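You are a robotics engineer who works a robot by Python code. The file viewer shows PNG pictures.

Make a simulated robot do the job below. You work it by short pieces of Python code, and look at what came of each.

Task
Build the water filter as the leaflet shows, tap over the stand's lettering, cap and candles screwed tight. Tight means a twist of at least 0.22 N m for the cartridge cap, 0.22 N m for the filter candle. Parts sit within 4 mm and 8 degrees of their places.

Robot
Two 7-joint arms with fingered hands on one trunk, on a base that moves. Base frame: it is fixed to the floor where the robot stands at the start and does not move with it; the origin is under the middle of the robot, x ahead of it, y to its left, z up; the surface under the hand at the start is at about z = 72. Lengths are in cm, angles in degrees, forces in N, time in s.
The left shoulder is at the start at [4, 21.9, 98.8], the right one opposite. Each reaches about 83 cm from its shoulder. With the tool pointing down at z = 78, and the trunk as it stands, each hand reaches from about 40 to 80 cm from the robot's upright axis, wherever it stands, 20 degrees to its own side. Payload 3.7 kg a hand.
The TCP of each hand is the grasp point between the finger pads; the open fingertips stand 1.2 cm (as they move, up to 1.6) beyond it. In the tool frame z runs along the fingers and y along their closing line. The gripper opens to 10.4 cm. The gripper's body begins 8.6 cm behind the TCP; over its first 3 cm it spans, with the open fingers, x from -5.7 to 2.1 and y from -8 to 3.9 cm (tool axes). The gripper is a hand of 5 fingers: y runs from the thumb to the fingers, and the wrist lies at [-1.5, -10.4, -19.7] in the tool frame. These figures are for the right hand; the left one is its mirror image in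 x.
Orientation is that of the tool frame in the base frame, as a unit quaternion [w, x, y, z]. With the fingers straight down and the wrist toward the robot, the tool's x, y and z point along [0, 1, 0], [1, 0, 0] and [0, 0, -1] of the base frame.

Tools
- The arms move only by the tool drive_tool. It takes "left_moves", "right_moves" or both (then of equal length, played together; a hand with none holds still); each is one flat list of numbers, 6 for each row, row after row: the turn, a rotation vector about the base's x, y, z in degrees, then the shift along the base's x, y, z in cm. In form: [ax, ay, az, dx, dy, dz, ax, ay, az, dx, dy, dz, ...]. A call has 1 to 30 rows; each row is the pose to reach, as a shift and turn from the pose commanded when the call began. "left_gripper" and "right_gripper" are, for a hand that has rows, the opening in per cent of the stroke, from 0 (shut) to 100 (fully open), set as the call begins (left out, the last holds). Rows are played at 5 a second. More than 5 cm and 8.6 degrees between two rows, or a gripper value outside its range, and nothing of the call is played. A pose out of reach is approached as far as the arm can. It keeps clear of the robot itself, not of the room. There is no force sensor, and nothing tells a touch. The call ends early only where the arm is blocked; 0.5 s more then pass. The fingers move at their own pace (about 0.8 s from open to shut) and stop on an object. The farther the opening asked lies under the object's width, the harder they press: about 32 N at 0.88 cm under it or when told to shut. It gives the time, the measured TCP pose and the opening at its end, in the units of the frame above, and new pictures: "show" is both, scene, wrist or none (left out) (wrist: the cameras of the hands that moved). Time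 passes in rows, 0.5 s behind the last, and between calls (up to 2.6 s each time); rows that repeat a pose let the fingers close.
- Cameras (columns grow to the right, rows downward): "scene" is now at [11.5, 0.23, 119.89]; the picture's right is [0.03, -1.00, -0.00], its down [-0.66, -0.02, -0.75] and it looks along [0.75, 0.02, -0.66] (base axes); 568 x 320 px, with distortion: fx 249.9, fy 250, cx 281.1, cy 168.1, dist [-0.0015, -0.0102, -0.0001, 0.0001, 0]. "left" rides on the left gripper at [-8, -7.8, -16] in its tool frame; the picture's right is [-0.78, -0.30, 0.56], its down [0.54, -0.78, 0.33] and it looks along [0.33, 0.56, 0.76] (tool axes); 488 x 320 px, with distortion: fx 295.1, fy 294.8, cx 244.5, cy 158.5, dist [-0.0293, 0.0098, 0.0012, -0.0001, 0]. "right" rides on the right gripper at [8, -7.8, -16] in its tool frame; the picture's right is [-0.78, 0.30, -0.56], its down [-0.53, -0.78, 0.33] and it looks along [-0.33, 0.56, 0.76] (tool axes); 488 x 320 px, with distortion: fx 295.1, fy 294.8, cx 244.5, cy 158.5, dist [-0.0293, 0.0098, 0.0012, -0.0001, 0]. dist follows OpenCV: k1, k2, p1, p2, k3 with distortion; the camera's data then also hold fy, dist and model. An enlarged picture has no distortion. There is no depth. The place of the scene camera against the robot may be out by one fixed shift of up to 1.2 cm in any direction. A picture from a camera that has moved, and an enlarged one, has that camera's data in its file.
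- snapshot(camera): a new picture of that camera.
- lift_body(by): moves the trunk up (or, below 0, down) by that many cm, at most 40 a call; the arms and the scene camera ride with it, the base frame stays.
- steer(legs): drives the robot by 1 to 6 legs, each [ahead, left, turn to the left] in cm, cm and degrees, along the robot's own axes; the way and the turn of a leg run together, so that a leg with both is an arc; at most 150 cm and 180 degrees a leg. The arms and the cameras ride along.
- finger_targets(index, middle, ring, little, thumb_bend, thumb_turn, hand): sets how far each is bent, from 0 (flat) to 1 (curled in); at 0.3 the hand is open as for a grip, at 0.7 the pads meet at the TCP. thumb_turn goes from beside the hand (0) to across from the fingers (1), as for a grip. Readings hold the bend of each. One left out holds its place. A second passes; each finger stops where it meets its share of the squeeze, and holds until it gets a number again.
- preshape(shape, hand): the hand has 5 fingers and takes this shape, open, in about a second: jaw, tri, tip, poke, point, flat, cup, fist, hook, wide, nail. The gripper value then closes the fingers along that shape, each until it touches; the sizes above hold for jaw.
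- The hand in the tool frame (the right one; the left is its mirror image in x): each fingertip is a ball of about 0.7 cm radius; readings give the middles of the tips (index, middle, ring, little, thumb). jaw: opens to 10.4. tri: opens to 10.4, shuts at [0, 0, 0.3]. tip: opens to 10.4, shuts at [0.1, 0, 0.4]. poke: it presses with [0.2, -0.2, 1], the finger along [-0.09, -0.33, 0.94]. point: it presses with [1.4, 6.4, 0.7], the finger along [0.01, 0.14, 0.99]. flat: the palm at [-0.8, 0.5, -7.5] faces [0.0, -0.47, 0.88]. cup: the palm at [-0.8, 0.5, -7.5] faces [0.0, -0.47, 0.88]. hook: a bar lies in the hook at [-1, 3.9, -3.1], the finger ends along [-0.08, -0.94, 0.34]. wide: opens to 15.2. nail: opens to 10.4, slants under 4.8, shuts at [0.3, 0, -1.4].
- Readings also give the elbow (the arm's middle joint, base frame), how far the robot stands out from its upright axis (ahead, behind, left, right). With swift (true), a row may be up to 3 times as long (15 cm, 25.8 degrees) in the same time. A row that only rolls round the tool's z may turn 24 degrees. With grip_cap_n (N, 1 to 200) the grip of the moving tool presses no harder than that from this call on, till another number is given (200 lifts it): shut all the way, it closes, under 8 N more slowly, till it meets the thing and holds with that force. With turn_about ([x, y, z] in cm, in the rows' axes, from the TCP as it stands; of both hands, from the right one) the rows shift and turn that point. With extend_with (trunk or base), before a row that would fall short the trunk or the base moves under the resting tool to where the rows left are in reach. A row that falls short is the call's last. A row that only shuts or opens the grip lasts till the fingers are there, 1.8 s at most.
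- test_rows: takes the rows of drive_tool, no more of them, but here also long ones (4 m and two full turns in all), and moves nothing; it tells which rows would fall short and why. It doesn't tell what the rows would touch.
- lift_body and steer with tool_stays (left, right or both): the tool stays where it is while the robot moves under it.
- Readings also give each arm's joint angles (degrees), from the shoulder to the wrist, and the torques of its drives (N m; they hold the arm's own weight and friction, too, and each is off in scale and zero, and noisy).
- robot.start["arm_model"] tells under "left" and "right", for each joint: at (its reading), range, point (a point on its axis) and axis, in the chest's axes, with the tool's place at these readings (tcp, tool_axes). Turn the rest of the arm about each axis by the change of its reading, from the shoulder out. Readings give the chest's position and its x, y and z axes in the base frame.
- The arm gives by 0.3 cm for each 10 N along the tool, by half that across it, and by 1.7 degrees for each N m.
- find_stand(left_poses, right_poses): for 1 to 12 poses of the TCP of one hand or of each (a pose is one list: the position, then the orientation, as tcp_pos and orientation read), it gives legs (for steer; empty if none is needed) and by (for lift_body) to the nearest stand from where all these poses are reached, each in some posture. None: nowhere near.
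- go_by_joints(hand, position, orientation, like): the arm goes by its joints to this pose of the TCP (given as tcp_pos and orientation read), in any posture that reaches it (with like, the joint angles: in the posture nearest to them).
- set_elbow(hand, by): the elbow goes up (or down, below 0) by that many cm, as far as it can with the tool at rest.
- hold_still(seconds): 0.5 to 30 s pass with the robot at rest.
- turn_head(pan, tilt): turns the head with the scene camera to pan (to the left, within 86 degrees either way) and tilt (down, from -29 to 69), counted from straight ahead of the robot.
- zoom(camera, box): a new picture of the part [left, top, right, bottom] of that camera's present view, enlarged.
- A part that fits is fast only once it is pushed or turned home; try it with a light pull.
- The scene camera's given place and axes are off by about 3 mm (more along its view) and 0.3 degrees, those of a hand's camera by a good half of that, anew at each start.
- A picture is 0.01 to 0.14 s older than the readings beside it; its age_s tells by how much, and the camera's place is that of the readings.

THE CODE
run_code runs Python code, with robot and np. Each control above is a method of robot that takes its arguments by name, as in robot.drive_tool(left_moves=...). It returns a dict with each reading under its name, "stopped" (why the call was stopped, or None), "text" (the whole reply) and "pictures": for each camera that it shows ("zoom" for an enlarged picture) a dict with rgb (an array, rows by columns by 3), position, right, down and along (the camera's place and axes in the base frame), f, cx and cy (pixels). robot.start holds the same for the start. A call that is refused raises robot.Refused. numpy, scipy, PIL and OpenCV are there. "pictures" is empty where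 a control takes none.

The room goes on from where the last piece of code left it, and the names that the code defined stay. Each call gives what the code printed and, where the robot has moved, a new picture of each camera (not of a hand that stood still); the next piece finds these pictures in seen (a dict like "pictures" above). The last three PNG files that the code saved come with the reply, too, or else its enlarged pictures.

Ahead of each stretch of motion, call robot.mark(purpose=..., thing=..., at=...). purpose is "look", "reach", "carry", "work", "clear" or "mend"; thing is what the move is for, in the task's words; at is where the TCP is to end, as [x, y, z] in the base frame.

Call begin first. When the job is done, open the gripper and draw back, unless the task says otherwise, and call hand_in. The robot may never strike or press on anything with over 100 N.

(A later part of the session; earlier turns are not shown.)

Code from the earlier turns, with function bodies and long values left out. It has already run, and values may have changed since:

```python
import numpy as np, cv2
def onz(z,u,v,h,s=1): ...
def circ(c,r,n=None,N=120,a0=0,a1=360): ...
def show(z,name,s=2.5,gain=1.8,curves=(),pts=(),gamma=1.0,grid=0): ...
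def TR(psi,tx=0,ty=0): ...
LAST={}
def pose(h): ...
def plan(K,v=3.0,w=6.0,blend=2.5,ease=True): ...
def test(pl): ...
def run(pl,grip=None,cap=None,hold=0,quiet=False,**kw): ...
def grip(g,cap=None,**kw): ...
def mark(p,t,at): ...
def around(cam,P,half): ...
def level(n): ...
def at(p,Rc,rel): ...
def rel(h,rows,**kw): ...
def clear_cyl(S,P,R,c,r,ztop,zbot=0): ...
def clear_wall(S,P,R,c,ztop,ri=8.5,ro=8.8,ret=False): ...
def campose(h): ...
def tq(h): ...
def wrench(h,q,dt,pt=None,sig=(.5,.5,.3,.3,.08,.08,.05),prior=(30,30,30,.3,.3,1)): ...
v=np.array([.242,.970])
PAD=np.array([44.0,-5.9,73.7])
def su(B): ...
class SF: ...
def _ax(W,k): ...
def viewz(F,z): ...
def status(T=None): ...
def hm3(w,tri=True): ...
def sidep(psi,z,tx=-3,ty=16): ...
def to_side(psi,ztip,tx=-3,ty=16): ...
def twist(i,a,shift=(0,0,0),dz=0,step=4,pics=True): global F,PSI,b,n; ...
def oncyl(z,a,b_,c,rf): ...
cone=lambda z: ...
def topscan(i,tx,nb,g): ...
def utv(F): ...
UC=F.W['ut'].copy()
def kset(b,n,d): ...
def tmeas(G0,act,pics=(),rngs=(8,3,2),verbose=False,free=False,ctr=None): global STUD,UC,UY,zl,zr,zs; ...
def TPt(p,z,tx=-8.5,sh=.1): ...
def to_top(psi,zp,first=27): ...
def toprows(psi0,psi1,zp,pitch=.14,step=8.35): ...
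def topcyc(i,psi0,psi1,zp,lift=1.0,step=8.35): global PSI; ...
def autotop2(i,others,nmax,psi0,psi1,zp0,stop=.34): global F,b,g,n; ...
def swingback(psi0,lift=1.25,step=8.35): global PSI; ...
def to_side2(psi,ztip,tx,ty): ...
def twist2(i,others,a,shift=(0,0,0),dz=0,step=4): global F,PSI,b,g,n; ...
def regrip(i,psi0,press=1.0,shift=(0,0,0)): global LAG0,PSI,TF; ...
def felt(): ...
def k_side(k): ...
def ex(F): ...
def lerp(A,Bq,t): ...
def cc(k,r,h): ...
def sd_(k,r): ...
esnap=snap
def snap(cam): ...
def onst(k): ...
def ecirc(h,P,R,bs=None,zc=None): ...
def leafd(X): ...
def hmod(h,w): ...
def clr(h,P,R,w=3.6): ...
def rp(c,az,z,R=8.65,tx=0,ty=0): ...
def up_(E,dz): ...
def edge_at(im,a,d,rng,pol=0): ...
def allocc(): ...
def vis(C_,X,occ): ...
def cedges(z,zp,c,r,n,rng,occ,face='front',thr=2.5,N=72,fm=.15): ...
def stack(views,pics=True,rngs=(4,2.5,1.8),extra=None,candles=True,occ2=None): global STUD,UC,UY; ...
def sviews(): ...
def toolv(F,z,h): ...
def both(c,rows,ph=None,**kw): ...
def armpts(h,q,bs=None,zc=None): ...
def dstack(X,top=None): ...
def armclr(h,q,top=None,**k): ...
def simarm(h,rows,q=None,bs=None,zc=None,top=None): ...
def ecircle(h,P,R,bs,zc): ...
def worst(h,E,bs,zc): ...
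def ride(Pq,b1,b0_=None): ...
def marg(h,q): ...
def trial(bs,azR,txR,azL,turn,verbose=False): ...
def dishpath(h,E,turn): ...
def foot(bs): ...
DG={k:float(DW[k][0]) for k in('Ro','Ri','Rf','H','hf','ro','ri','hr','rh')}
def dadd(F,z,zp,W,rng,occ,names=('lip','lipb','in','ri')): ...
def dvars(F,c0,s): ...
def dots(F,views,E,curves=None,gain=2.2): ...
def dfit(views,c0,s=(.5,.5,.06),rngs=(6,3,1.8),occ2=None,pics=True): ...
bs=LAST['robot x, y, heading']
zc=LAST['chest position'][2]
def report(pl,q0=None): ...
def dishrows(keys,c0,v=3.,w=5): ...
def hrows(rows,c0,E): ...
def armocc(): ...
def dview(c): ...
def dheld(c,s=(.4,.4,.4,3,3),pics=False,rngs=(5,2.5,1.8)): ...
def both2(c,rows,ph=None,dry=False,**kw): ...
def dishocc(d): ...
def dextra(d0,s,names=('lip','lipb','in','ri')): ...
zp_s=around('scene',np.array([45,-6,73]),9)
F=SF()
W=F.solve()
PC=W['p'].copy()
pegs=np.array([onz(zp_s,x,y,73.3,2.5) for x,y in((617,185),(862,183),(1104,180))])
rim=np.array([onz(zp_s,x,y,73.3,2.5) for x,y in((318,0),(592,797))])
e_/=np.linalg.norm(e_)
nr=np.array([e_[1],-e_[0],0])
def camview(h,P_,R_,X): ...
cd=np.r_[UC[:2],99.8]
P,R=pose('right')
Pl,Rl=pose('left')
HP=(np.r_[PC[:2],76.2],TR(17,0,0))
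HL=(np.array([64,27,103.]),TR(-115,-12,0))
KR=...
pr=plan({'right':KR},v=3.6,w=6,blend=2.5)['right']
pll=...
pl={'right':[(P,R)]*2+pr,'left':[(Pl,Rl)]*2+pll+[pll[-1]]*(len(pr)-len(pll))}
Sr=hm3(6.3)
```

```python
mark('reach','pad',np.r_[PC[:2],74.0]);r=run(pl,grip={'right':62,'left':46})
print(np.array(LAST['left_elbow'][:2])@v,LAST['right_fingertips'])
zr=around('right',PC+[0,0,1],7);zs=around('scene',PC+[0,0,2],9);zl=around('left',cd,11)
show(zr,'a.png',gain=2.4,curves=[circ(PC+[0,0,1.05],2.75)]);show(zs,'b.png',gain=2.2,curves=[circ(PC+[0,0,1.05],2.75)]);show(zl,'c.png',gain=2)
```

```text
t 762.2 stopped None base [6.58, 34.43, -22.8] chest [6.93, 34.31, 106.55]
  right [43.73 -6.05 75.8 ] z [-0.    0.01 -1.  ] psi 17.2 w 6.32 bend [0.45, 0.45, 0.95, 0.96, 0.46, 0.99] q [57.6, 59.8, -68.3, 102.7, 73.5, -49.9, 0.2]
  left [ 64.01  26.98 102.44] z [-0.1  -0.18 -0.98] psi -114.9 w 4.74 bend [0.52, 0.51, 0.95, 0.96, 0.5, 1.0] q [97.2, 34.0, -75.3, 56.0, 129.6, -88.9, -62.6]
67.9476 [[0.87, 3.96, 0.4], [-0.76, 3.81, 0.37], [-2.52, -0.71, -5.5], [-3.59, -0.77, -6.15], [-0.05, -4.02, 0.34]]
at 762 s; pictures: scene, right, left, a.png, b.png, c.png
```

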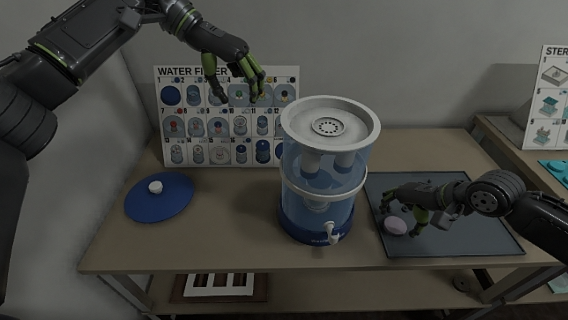

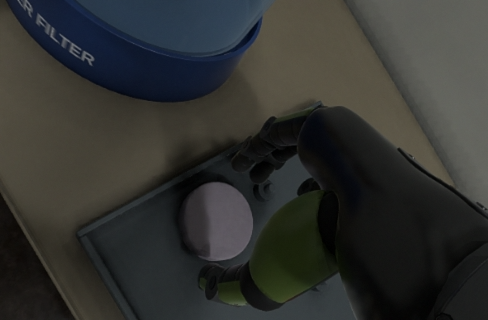

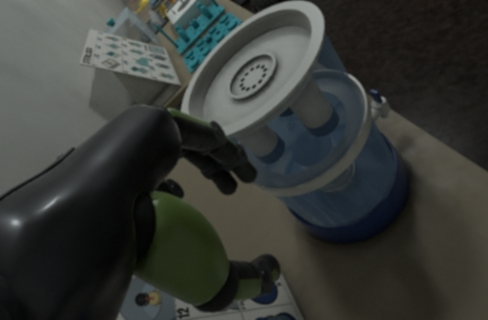

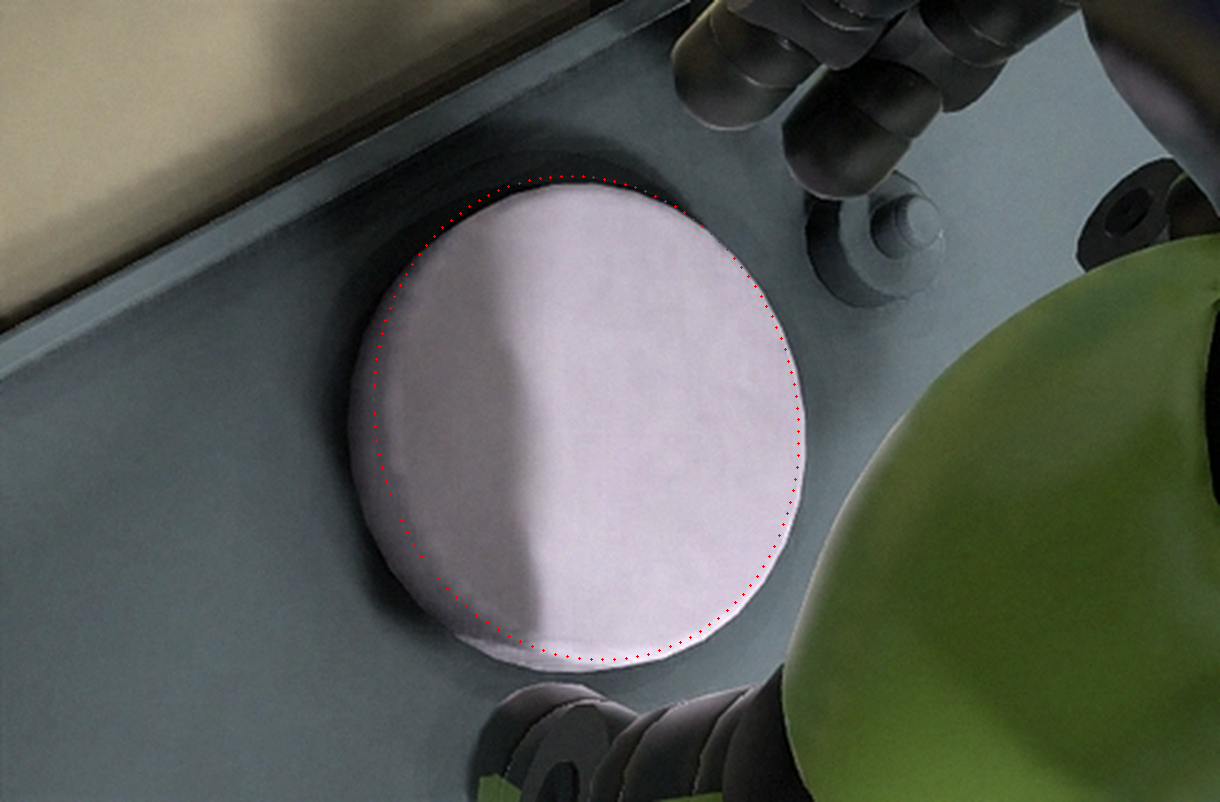

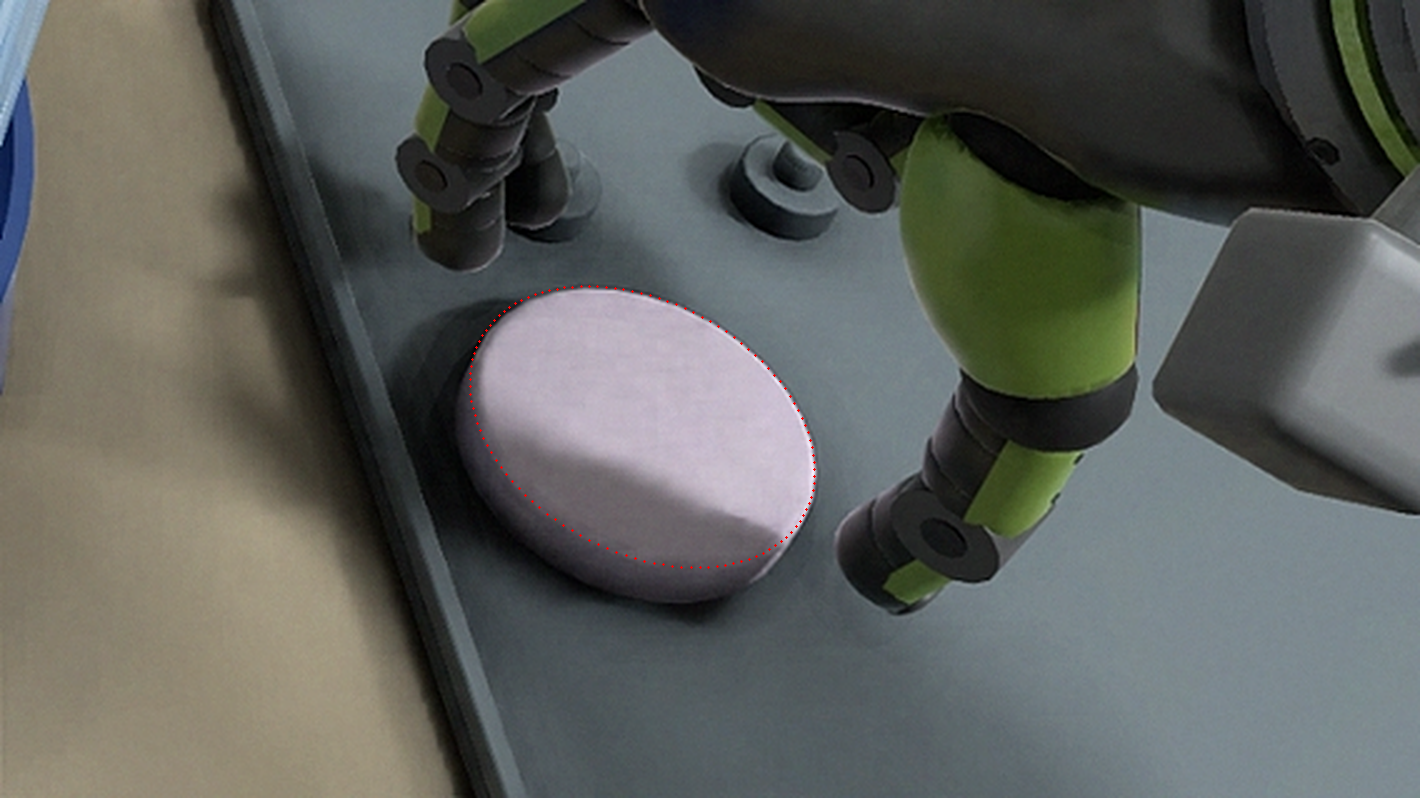

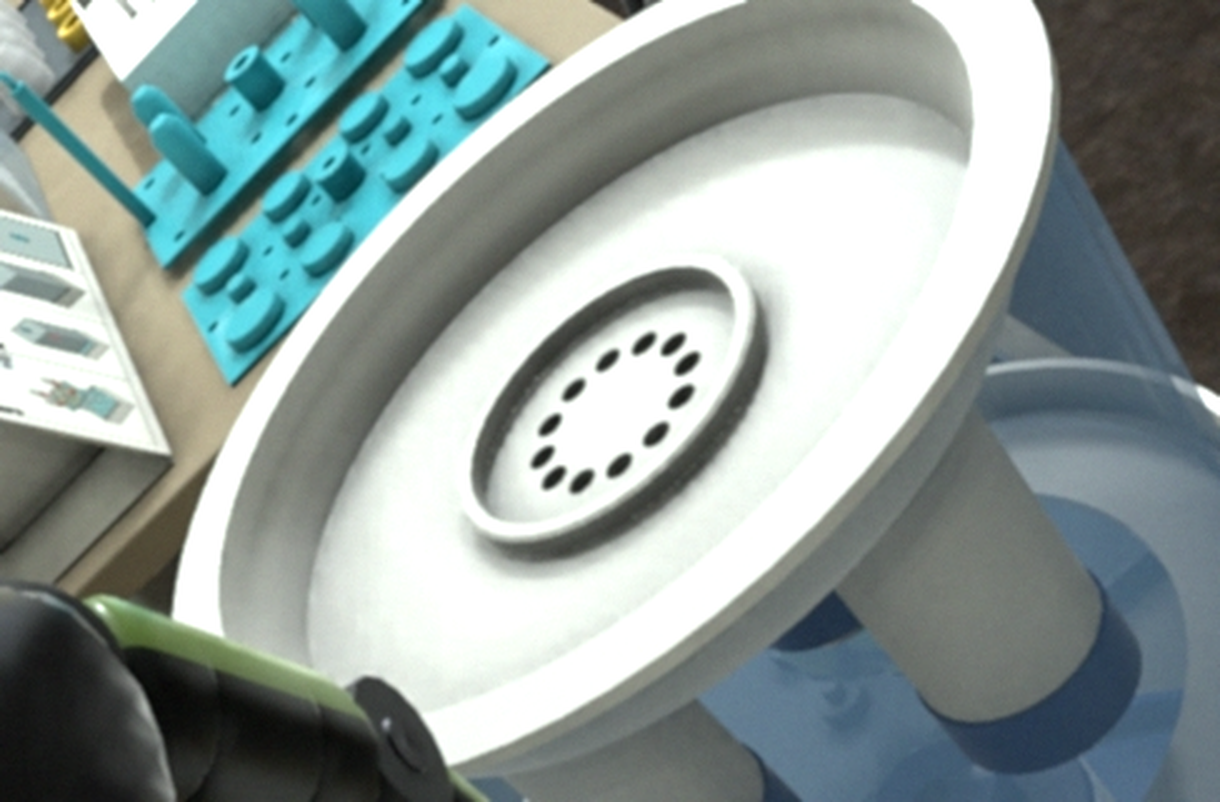

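```python
PG=dict(pr=2.75,ph=1.02,pb=.08)
def pvars(F,p0,s):
    F.var('p',p0,np.array(s))
    for k,x in PG.items(): F.var(k,x,.04)
def padd(F,z,zp,W,rng,occ):
    e=[]
    for nm,fn,face in(('pt',cc('p','pr','ph'),'back'),('pb',cc('p','pr','pb'),'front')):
        q=cedges(z,zp,*fn(W),rng,occ,face,thr=2.0,N=48,fm=.05)
        if len(q)>3: F.add(z,'ci',q,fn,sig=.7*max(1,len(q)/8)**.5,name=nm,sc=1);e.append(q)
    return e
def pfit(views,p0,s=(.3,.3,.04),rngs=(7,3,1.8),pics=True,dish=None,occ2=None):
    import io,contextlib
    occ=allocc();occ[:,3]-=.25;F0=None;W={'p':np.array(p0,float),**{k:np.array([x]) for k,x in PG.items()}}
    if dish is not None: W.update({'d':np.array(dish,float),'Hb':np.array([DG['H']-.2]),**{k:np.array([x]) for k,x in DG.items()}})
    for it,rng in enumerate(rngs):
        F=SF();pvars(F,p0,s);E={}
        if dish is not None: dvars(F,dish,(.3,.3,.2))
        for z in views:
            zp=z if F0 is None else viewz(F0,z);E[id(z)]=padd(F,z,zp,W,rng,occ if occ2 is None else np.vstack([occ,occ2]))
            if dish is not None:
                po=np.vstack([np.c_[circ(W['p'][:3]+[0,0,.5],r,N=N),np.full(N,.72)] for r,N in((2.25,24),(1.3,12),(.4,4))])
                E[id(z)]+=dadd(F,z,zp,W,min(rng,4),np.vstack([allocc(),po]),('lip','in') if it==0 else('lip','in','ri'))
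        with contextlib.redirect_stdout(io.StringIO()): W=F.solve()
        F0=F
    print('pad',W['p'],{k:round(W[k][0],2) for k in PG},'dish',W.get('d'),'cost %.0f'%(sum((p**2).sum() for p in F.parts(W))/2))
    if pics: dots(F,views,E)
    return F
F=pfit([zr,zs],PC);PC=F.W['p'].copy();Pt,Rt=toolv(F,zr,'right');print(Pt,pose('right')[0],'pad in tool',(PC-Pt)@Rt)
```

```text
pad [43.8  -6.01 72.6 ] {'pr': np.float64(2.75), 'ph': np.float64(1.04), 'pb': np.float64(0.05)} dish None cost 2
[43.64 -6.   75.8 ] [43.73 -6.05 75.8 ] pad in tool [-0.09  0.16  3.21]
at 762 s; pictures: a.png, b.png
```

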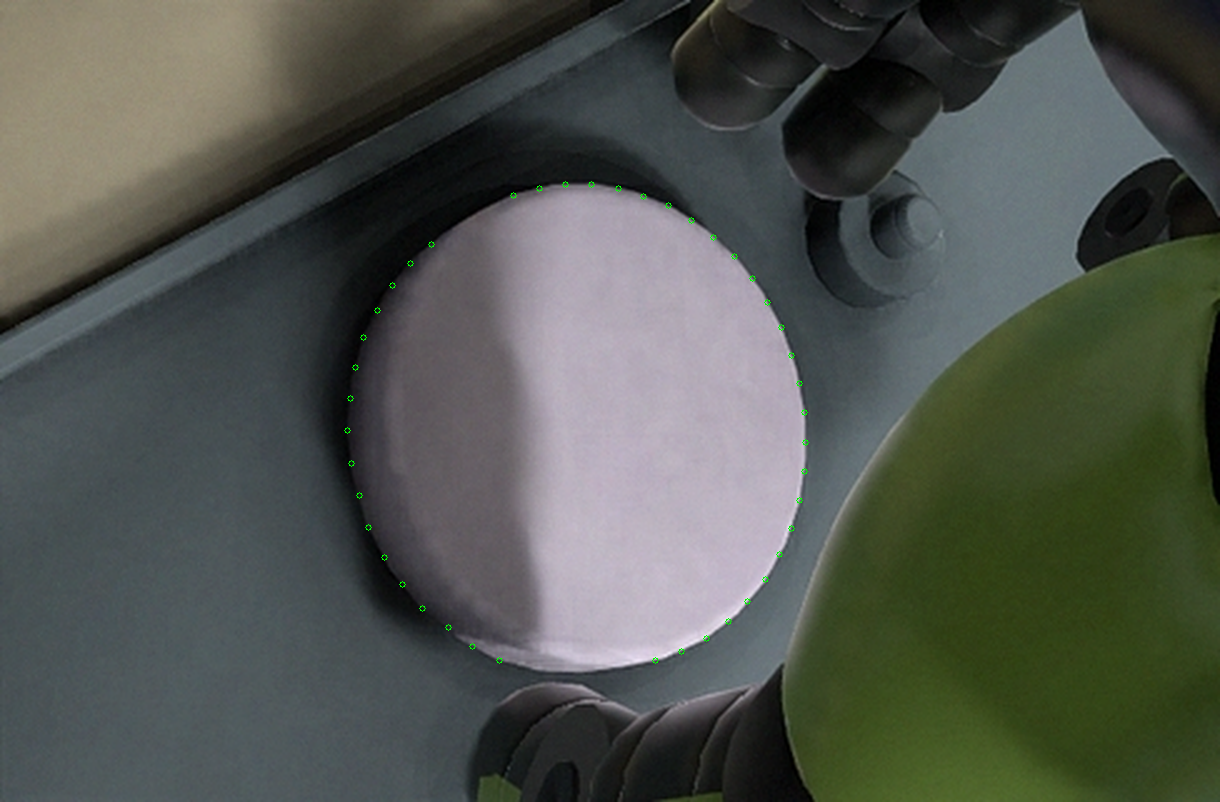

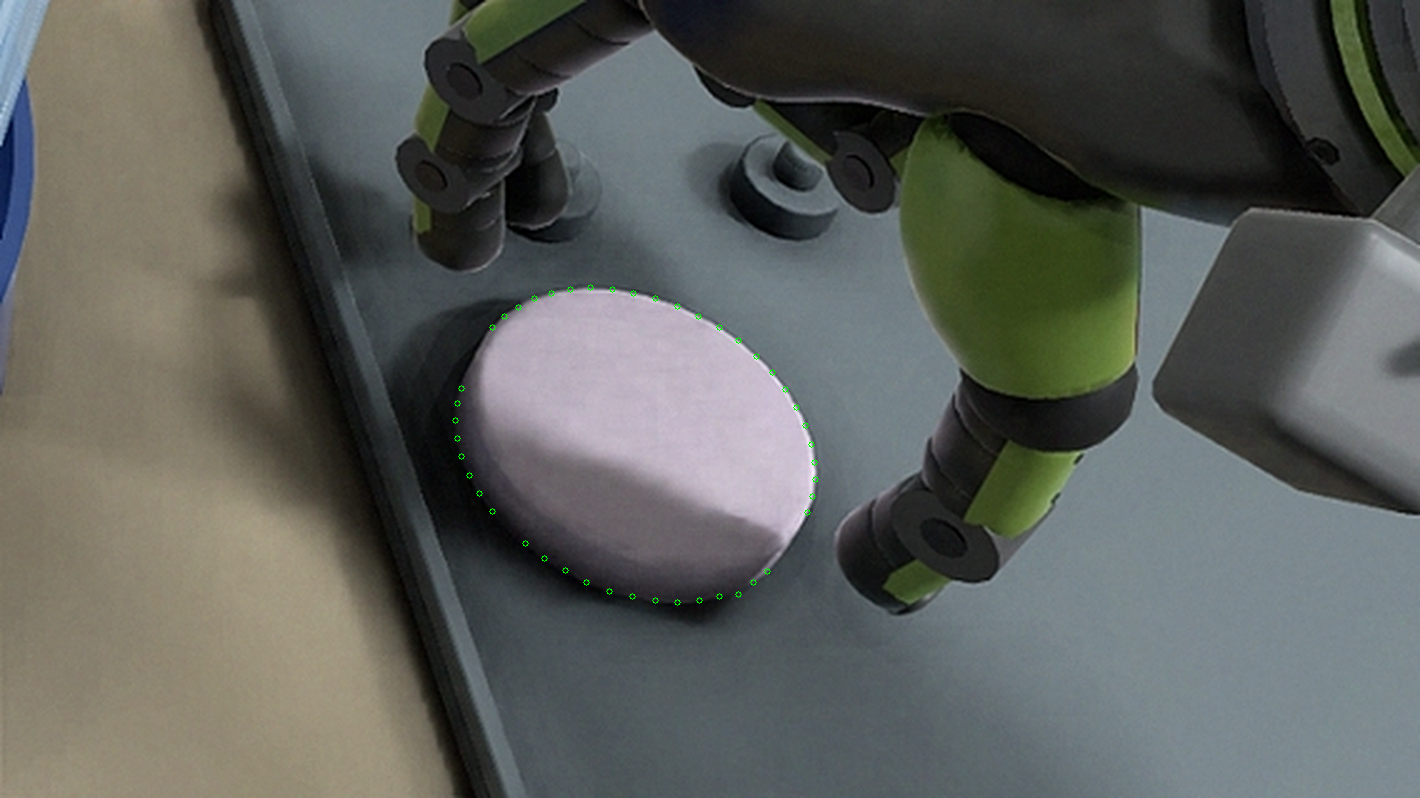

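```python
mv=Rt@np.array([-.09,.16,1.93]);T0=np.array(tq('right'));mark('reach','pad',Pt+mv)
rel('right',[mv*[.6,.6,.15],mv*[1,1,.5],mv*[1,1,.85],mv])
print(np.round(wrench('right',LAST['right_joint angles'],np.array(tq('right'))-T0,pt=(0,0,.37))[0],1))
grip({'right':42},cap=10);status()
assert 4.5<LAST['right_gripper_width']<5.8
mark('carry','pad',Pt+mv+[0,0,2.5]);rel('right',[[0,0,.3],[0,0,1.1],[0,0,2],[0,0,2.5]])
Pt,Rt=campose('right');p0=Pt+Rt@[0,0,1.32];zr=around('right',p0+[0,0,.5],7);zs=around('scene',p0+[0,0,1],9)
F=pfit([zr,zs],np.r_[p0,0,0],s=(.3,.3,.3,4,4));Pt,Rt=toolv(F,zr,'right');p_rel=(F.W['p'][:3]-Pt)@Rt;p_n=_ax(F.W,'p')[1]@Rt;print(p_rel,p_n)
```

```text
t 763.5 stopped None base [6.58, 34.43, -22.8] chest [6.94, 34.31, 106.55]
  right [43.97 -6.05 73.85] z [-0.01  0.01 -1.  ] psi 17.2 w 6.32 bend [0.45, 0.45, 0.95, 0.96, 0.46, 0.99] q [55.8, 58.6, -68.9, 101.0, 72.1, -47.9, -0.3]
  tq [11.43, 3.51, 6.77, 2.21, 0.0, 0.88, 0.03] tips [[0.87, 3.96, 0.4], [-0.76, 3.81, 0.37], [-2.52, -0.71, -5.5], [-3.59, -0.77, -6.15], [-0.05, -4.02, 0.34]]
[-0.4  0.6 -0.3 -0.1 -0.2 -0.1]
t 764.8 stopped None base [6.58, 34.43, -22.8] chest [6.94, 34.32, 106.55]
  right [43.96 -6.04 73.86] z [-0.01  0.01 -1.  ] psi 17.2 w 4.71 bend [0.52, 0.53, 0.98, 0.99, 0.51, 1.0] q [55.8, 58.6, -68.9, 101.0, 72.1, -47.9, -0.3]
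 psi 17.2 pos [43.96 -6.04 73.86] w 4.71 tips [[0.9, 3.07, 0.43], [-0.85, 3.03, 0.32], [0.0, -3.23, 0.3]] 
 q [55.8, 58.6, -68.9, 101.0, 72.1, -47.9, -0.3] tq [11.76, 4.01, 7.05, 2.06, 0.09, 0.81, -0.01]
t 765.9 stopped None base [6.58, 34.43, -22.8] chest [6.93, 34.32, 106.55]
  right [44.09 -5.92 76.39] z [-0.    0.01 -1.  ] psi 17.2 w 4.63 bend [0.52, 0.53, 1.0, 1.0, 0.53, 1.0] q [58.0, 59.5, -67.5, 102.8, 73.6, -51.1, 0.5]
  tq [11.85, 3.6, 7.13, 1.76, 0.18, 0.71, -0.06] tips [[0.9, 3.07, 0.43], [-0.85, 3.03, 0.32], [-2.47, -0.48, -6.59], [-3.69, -0.62, -7.09], [0.0, -3.23, 0.3]]
pad [43.98 -5.95 75.18 -0.8   2.09] {'pr': np.float64(2.74), 'ph': np.float64(1.02), 'pb': np.float64(0.08)} dish None cost 4
[-0.07 -0.04  1.26] [ 0.05 -0.   -1.  ]
at 766 s; pictures: scene, right, a.png, b.png
```

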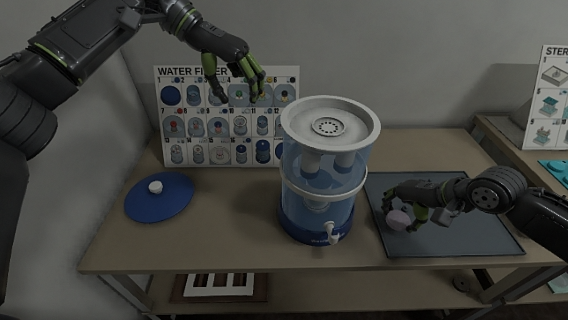

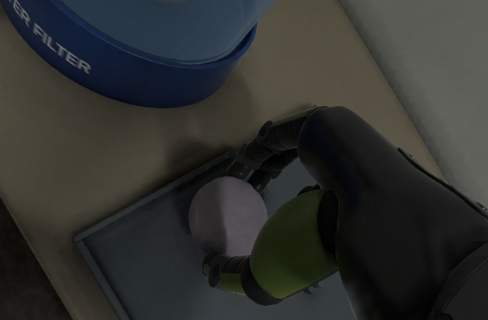

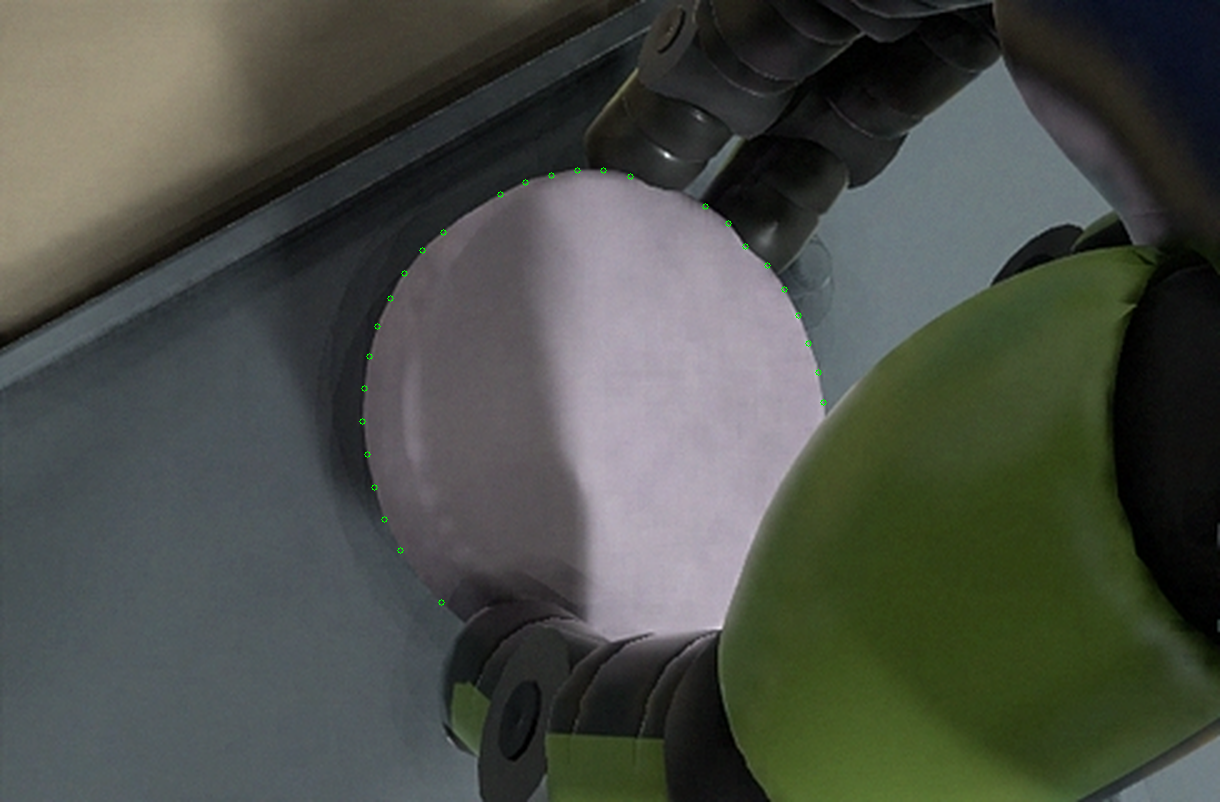

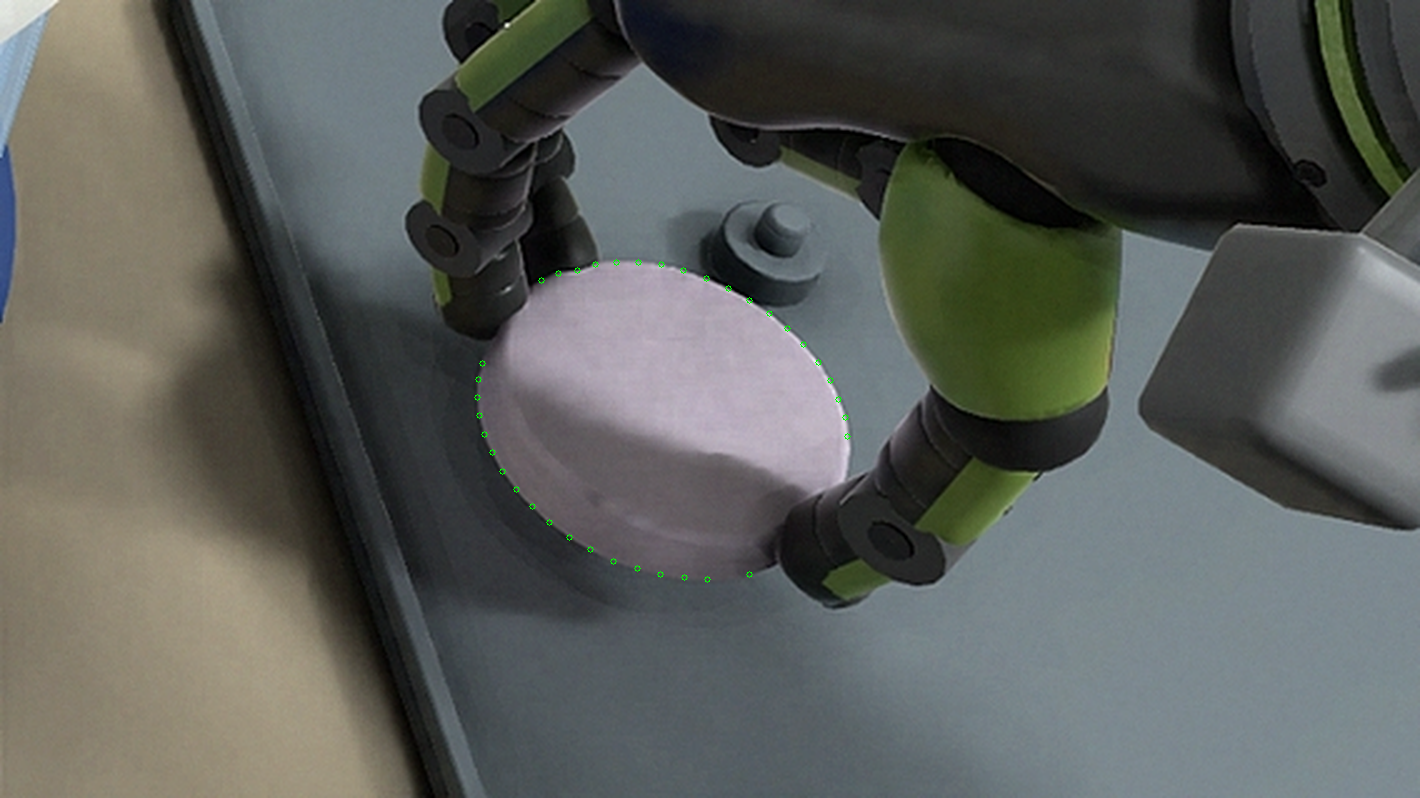

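```python
P,R=pose('right');cd=np.array([53.8,11.62,99.12]);R0=TR(48,0,0);Re=level(R0@p_n)@R0
K={'right':[(P+[-.6,-.8,8],R),(np.array([43.5,-6,97.]),TR(27,0,0)),(np.array([45.5,-1.5,105.3]),TR(36,0,0)),at(cd+[-1.2,-2,4.8],Re,p_rel),at(cd+[0,0,3.2],Re,p_rel),at(cd+[0,0,1.55],Re,p_rel)]}
pl=plan(K,v=3.6,w=6,blend=2.5);print(len(pl['right']),test(pl)[:30]);report(pl)
Sr=np.vstack([hm3(5.0),np.c_[circ(p_rel-[0,0,.5],2.3,N=12),np.full(12,.6)]]);print([round(float(clear_wall(Sr,p,q,UC,101.3,7.4,9.3)),1) for p,q in pl['right']])
Pl,Rl=pose('left');Sl=hmod('left',4.7);Xl=Pl+Sl[:,:3]@Rl.T;S_=hmod('right',5);p,q=pl['right'][-1];print('hands',(np.linalg.norm((p+S_[:,:3]@q.T)[:,None]-Xl[None],axis=2)-S_[:,3][:,None]-Sl[:,3][None]).min())
```

```text
16 every row is in reach
right fi
right arm-stack [17, 18, 18, 18, 19, 20, 21, 22, 23, 23, 22, 20, 19, 18, 17, 16] worst 13.7 | v  worst 4.9 | marg [41, 40, 39, 39, 39, 41, 37, 33, 29, 27, 26, 27, 28, 29, 30, 31] err 0.01
   hand-stack [6, 7, 7, 7, 7, 6, 6, 5, 4, 3, 3, 3, 3, 2, 0, 0] {'leaf': 27.3, 'stack': -0.3, 'knob': 45.5, 'lid': 41.5}
[6.3, 6.5, 6.8, 6.9, 6.6, 6.3, 5.5, 4.5, 3.6, 2.6, 2.6, 2.5, 2.4, 2.7, 2.8, 2.3]
hands 6.858328563053313
at 766 s; pictures: scene
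```

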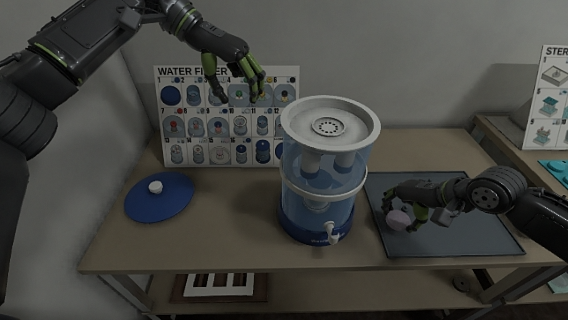

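```python
mark('carry','pad',at(cd+[0,0,.3],Re,p_rel)[0]);r=run(pl)
Pt,Rt=campose('right');p0=Pt+Rt@p_rel
VV=[around('scene',cd+[0,0,1.5],15),around('right',cd+[0,0,1.5],13),around('left',cd+[0,0,1.5],11)]
F=pfit(VV,np.r_[p0,0,0],s=(.3,.3,.3,3,3),dish=cd,rngs=(6,3,1.8));W=F.W;print('ring centre - pad',W['d']-W['p'][:3])
```

```text
t 770.2 stopped None base [6.58, 34.43, -22.8] chest [7.11, 34.39, 106.89]
  right [ 53.81  11.56 102.  ] z [-0.04  0.03 -1.  ] psi 47.6 w 4.64 bend [0.52, 0.53, 1.0, 1.0, 0.53, 1.0] q [90.4, 23.8, -61.4, 79.0, 96.2, -83.3, -13.5]
pad [ 53.77  11.65 100.68   0.96   0.1 ] {'pr': np.float64(2.74), 'ph': np.float64(1.05), 'pb': np.float64(0.05)} dish [53.69 11.72 99.14] cost 18
ring centre - pad [-0.09  0.07 -1.54]
at 770 s; pictures: scene, right, a.png, b.png, c.png
```

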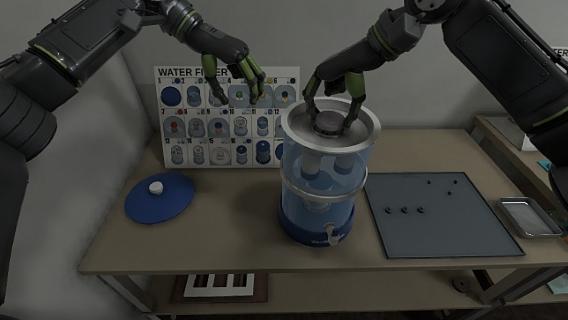

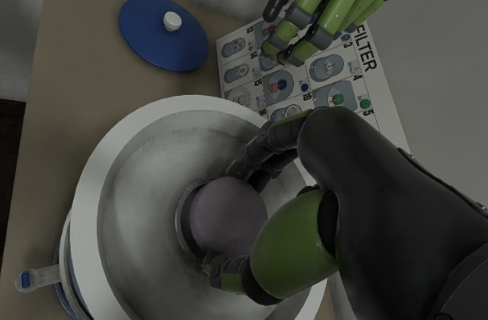

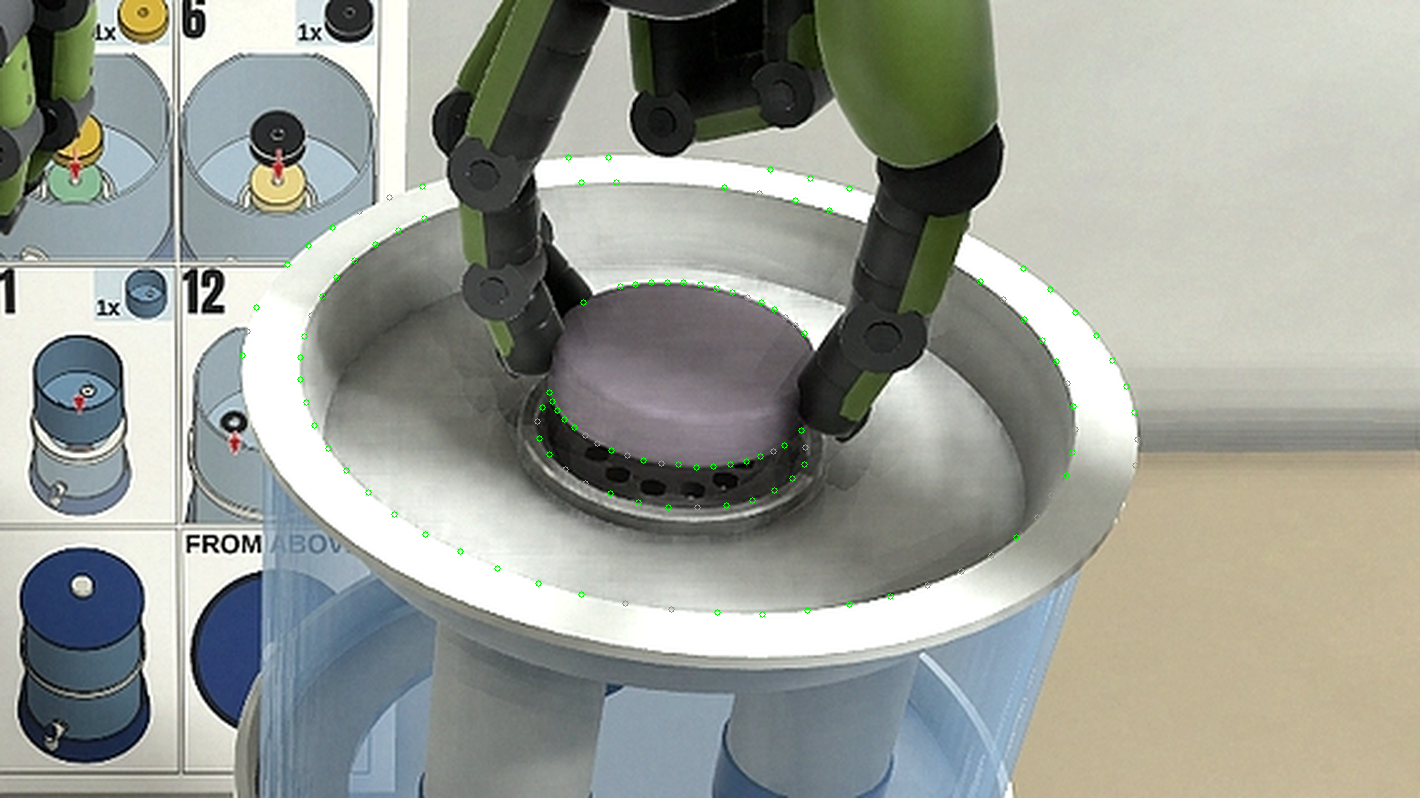

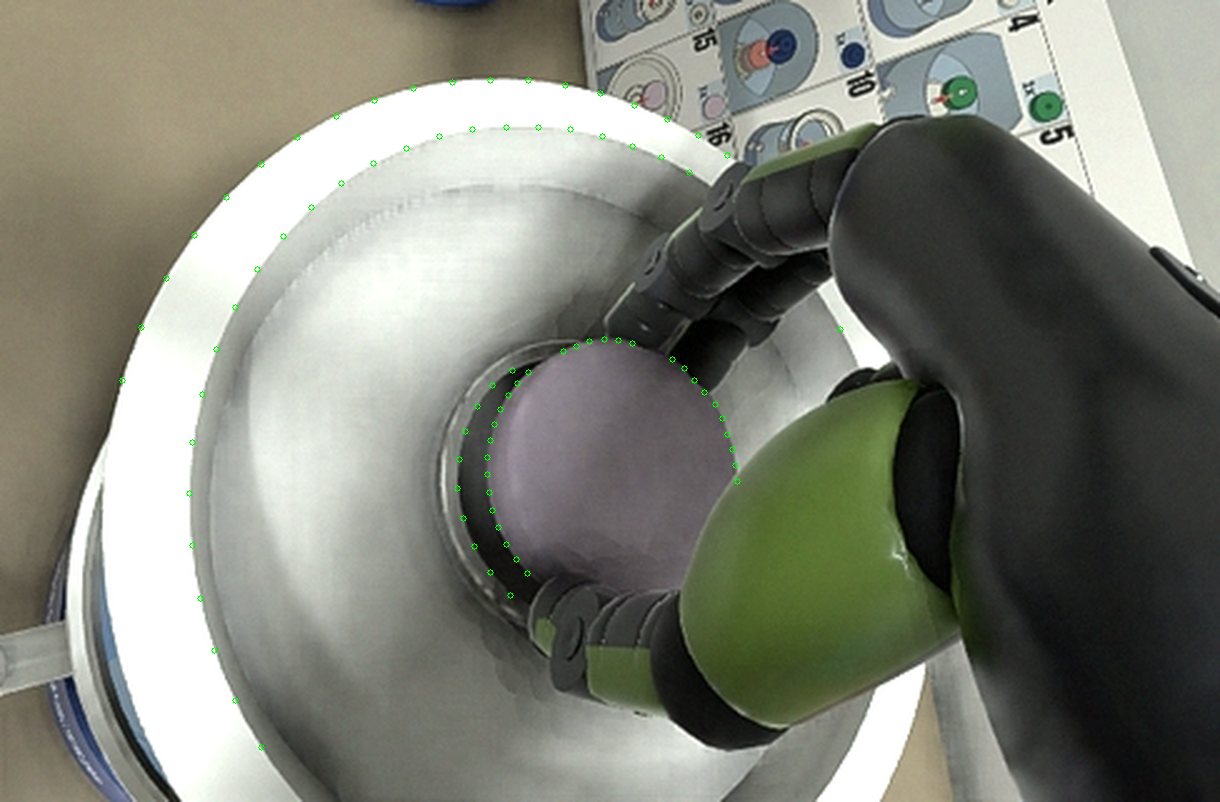

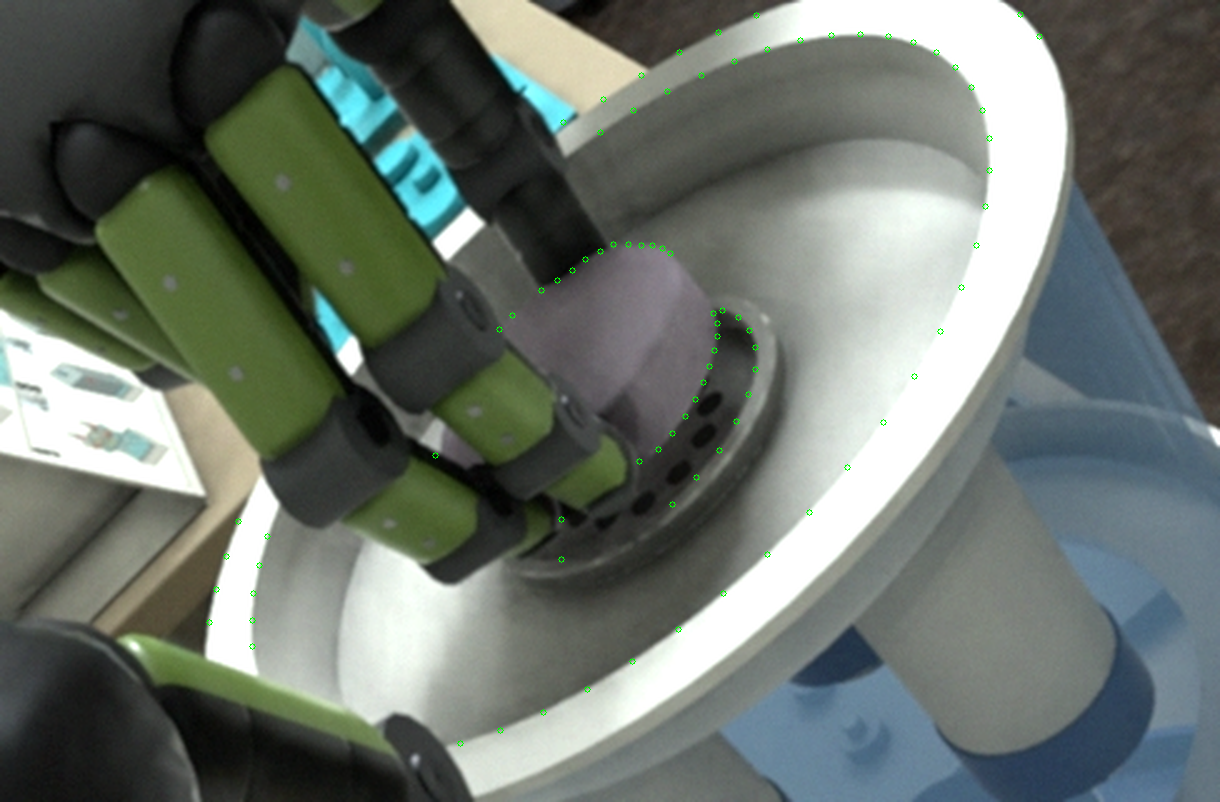

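```python
dx=np.array([-.09,.07,0]);T0=np.array(tq('right'))
rel('right',[dx*.7-[0,0,.15],dx-[0,0,.5],dx-[0,0,.85],dx-[0,0,1.08],dx-[0,0,1.15]])
print(np.round(wrench('right',LAST['right_joint angles'],np.array(tq('right'))-T0,pt=(0,0,.37))[0],1))
cd=W['d'].copy();p0=W['p'][:3]+dx-[0,0,1.08]
VV=[around('scene',cd+[0,0,1],8),around('right',cd+[0,0,1],7),around('left',cd+[0,0,1],7)]
for z,nm in zip(VV,'abc'): show(z,nm+'.png',gain=2.4,curves=[circ(cd+[0,0,.3+1.04],2.75)])
```

```text
t 771.6 stopped None base [6.58, 34.43, -22.8] chest [7.07, 34.41, 106.9]
  right [ 53.82  11.67 101.12] z [-0.03  0.03 -1.  ] psi 47.9 w 4.63 bend [0.53, 0.53, 1.0, 1.0, 0.53, 1.0] q [89.1, 24.4, -61.3, 79.9, 95.9, -82.4, -14.0]
  tq [13.67, -0.74, 4.74, 0.7, 0.17, 0.0, -0.05] tips [[0.9, 3.07, 0.43], [-0.81, 2.87, 0.28], [-2.47, -0.42, -6.7], [-3.69, -0.62, -7.09], [0.04, -3.23, 0.3]]
[-0.7  1.1 -5.2 -0.2  0.  -0.1]
at 772 s; pictures: scene, right, a.png, b.png, c.png
```

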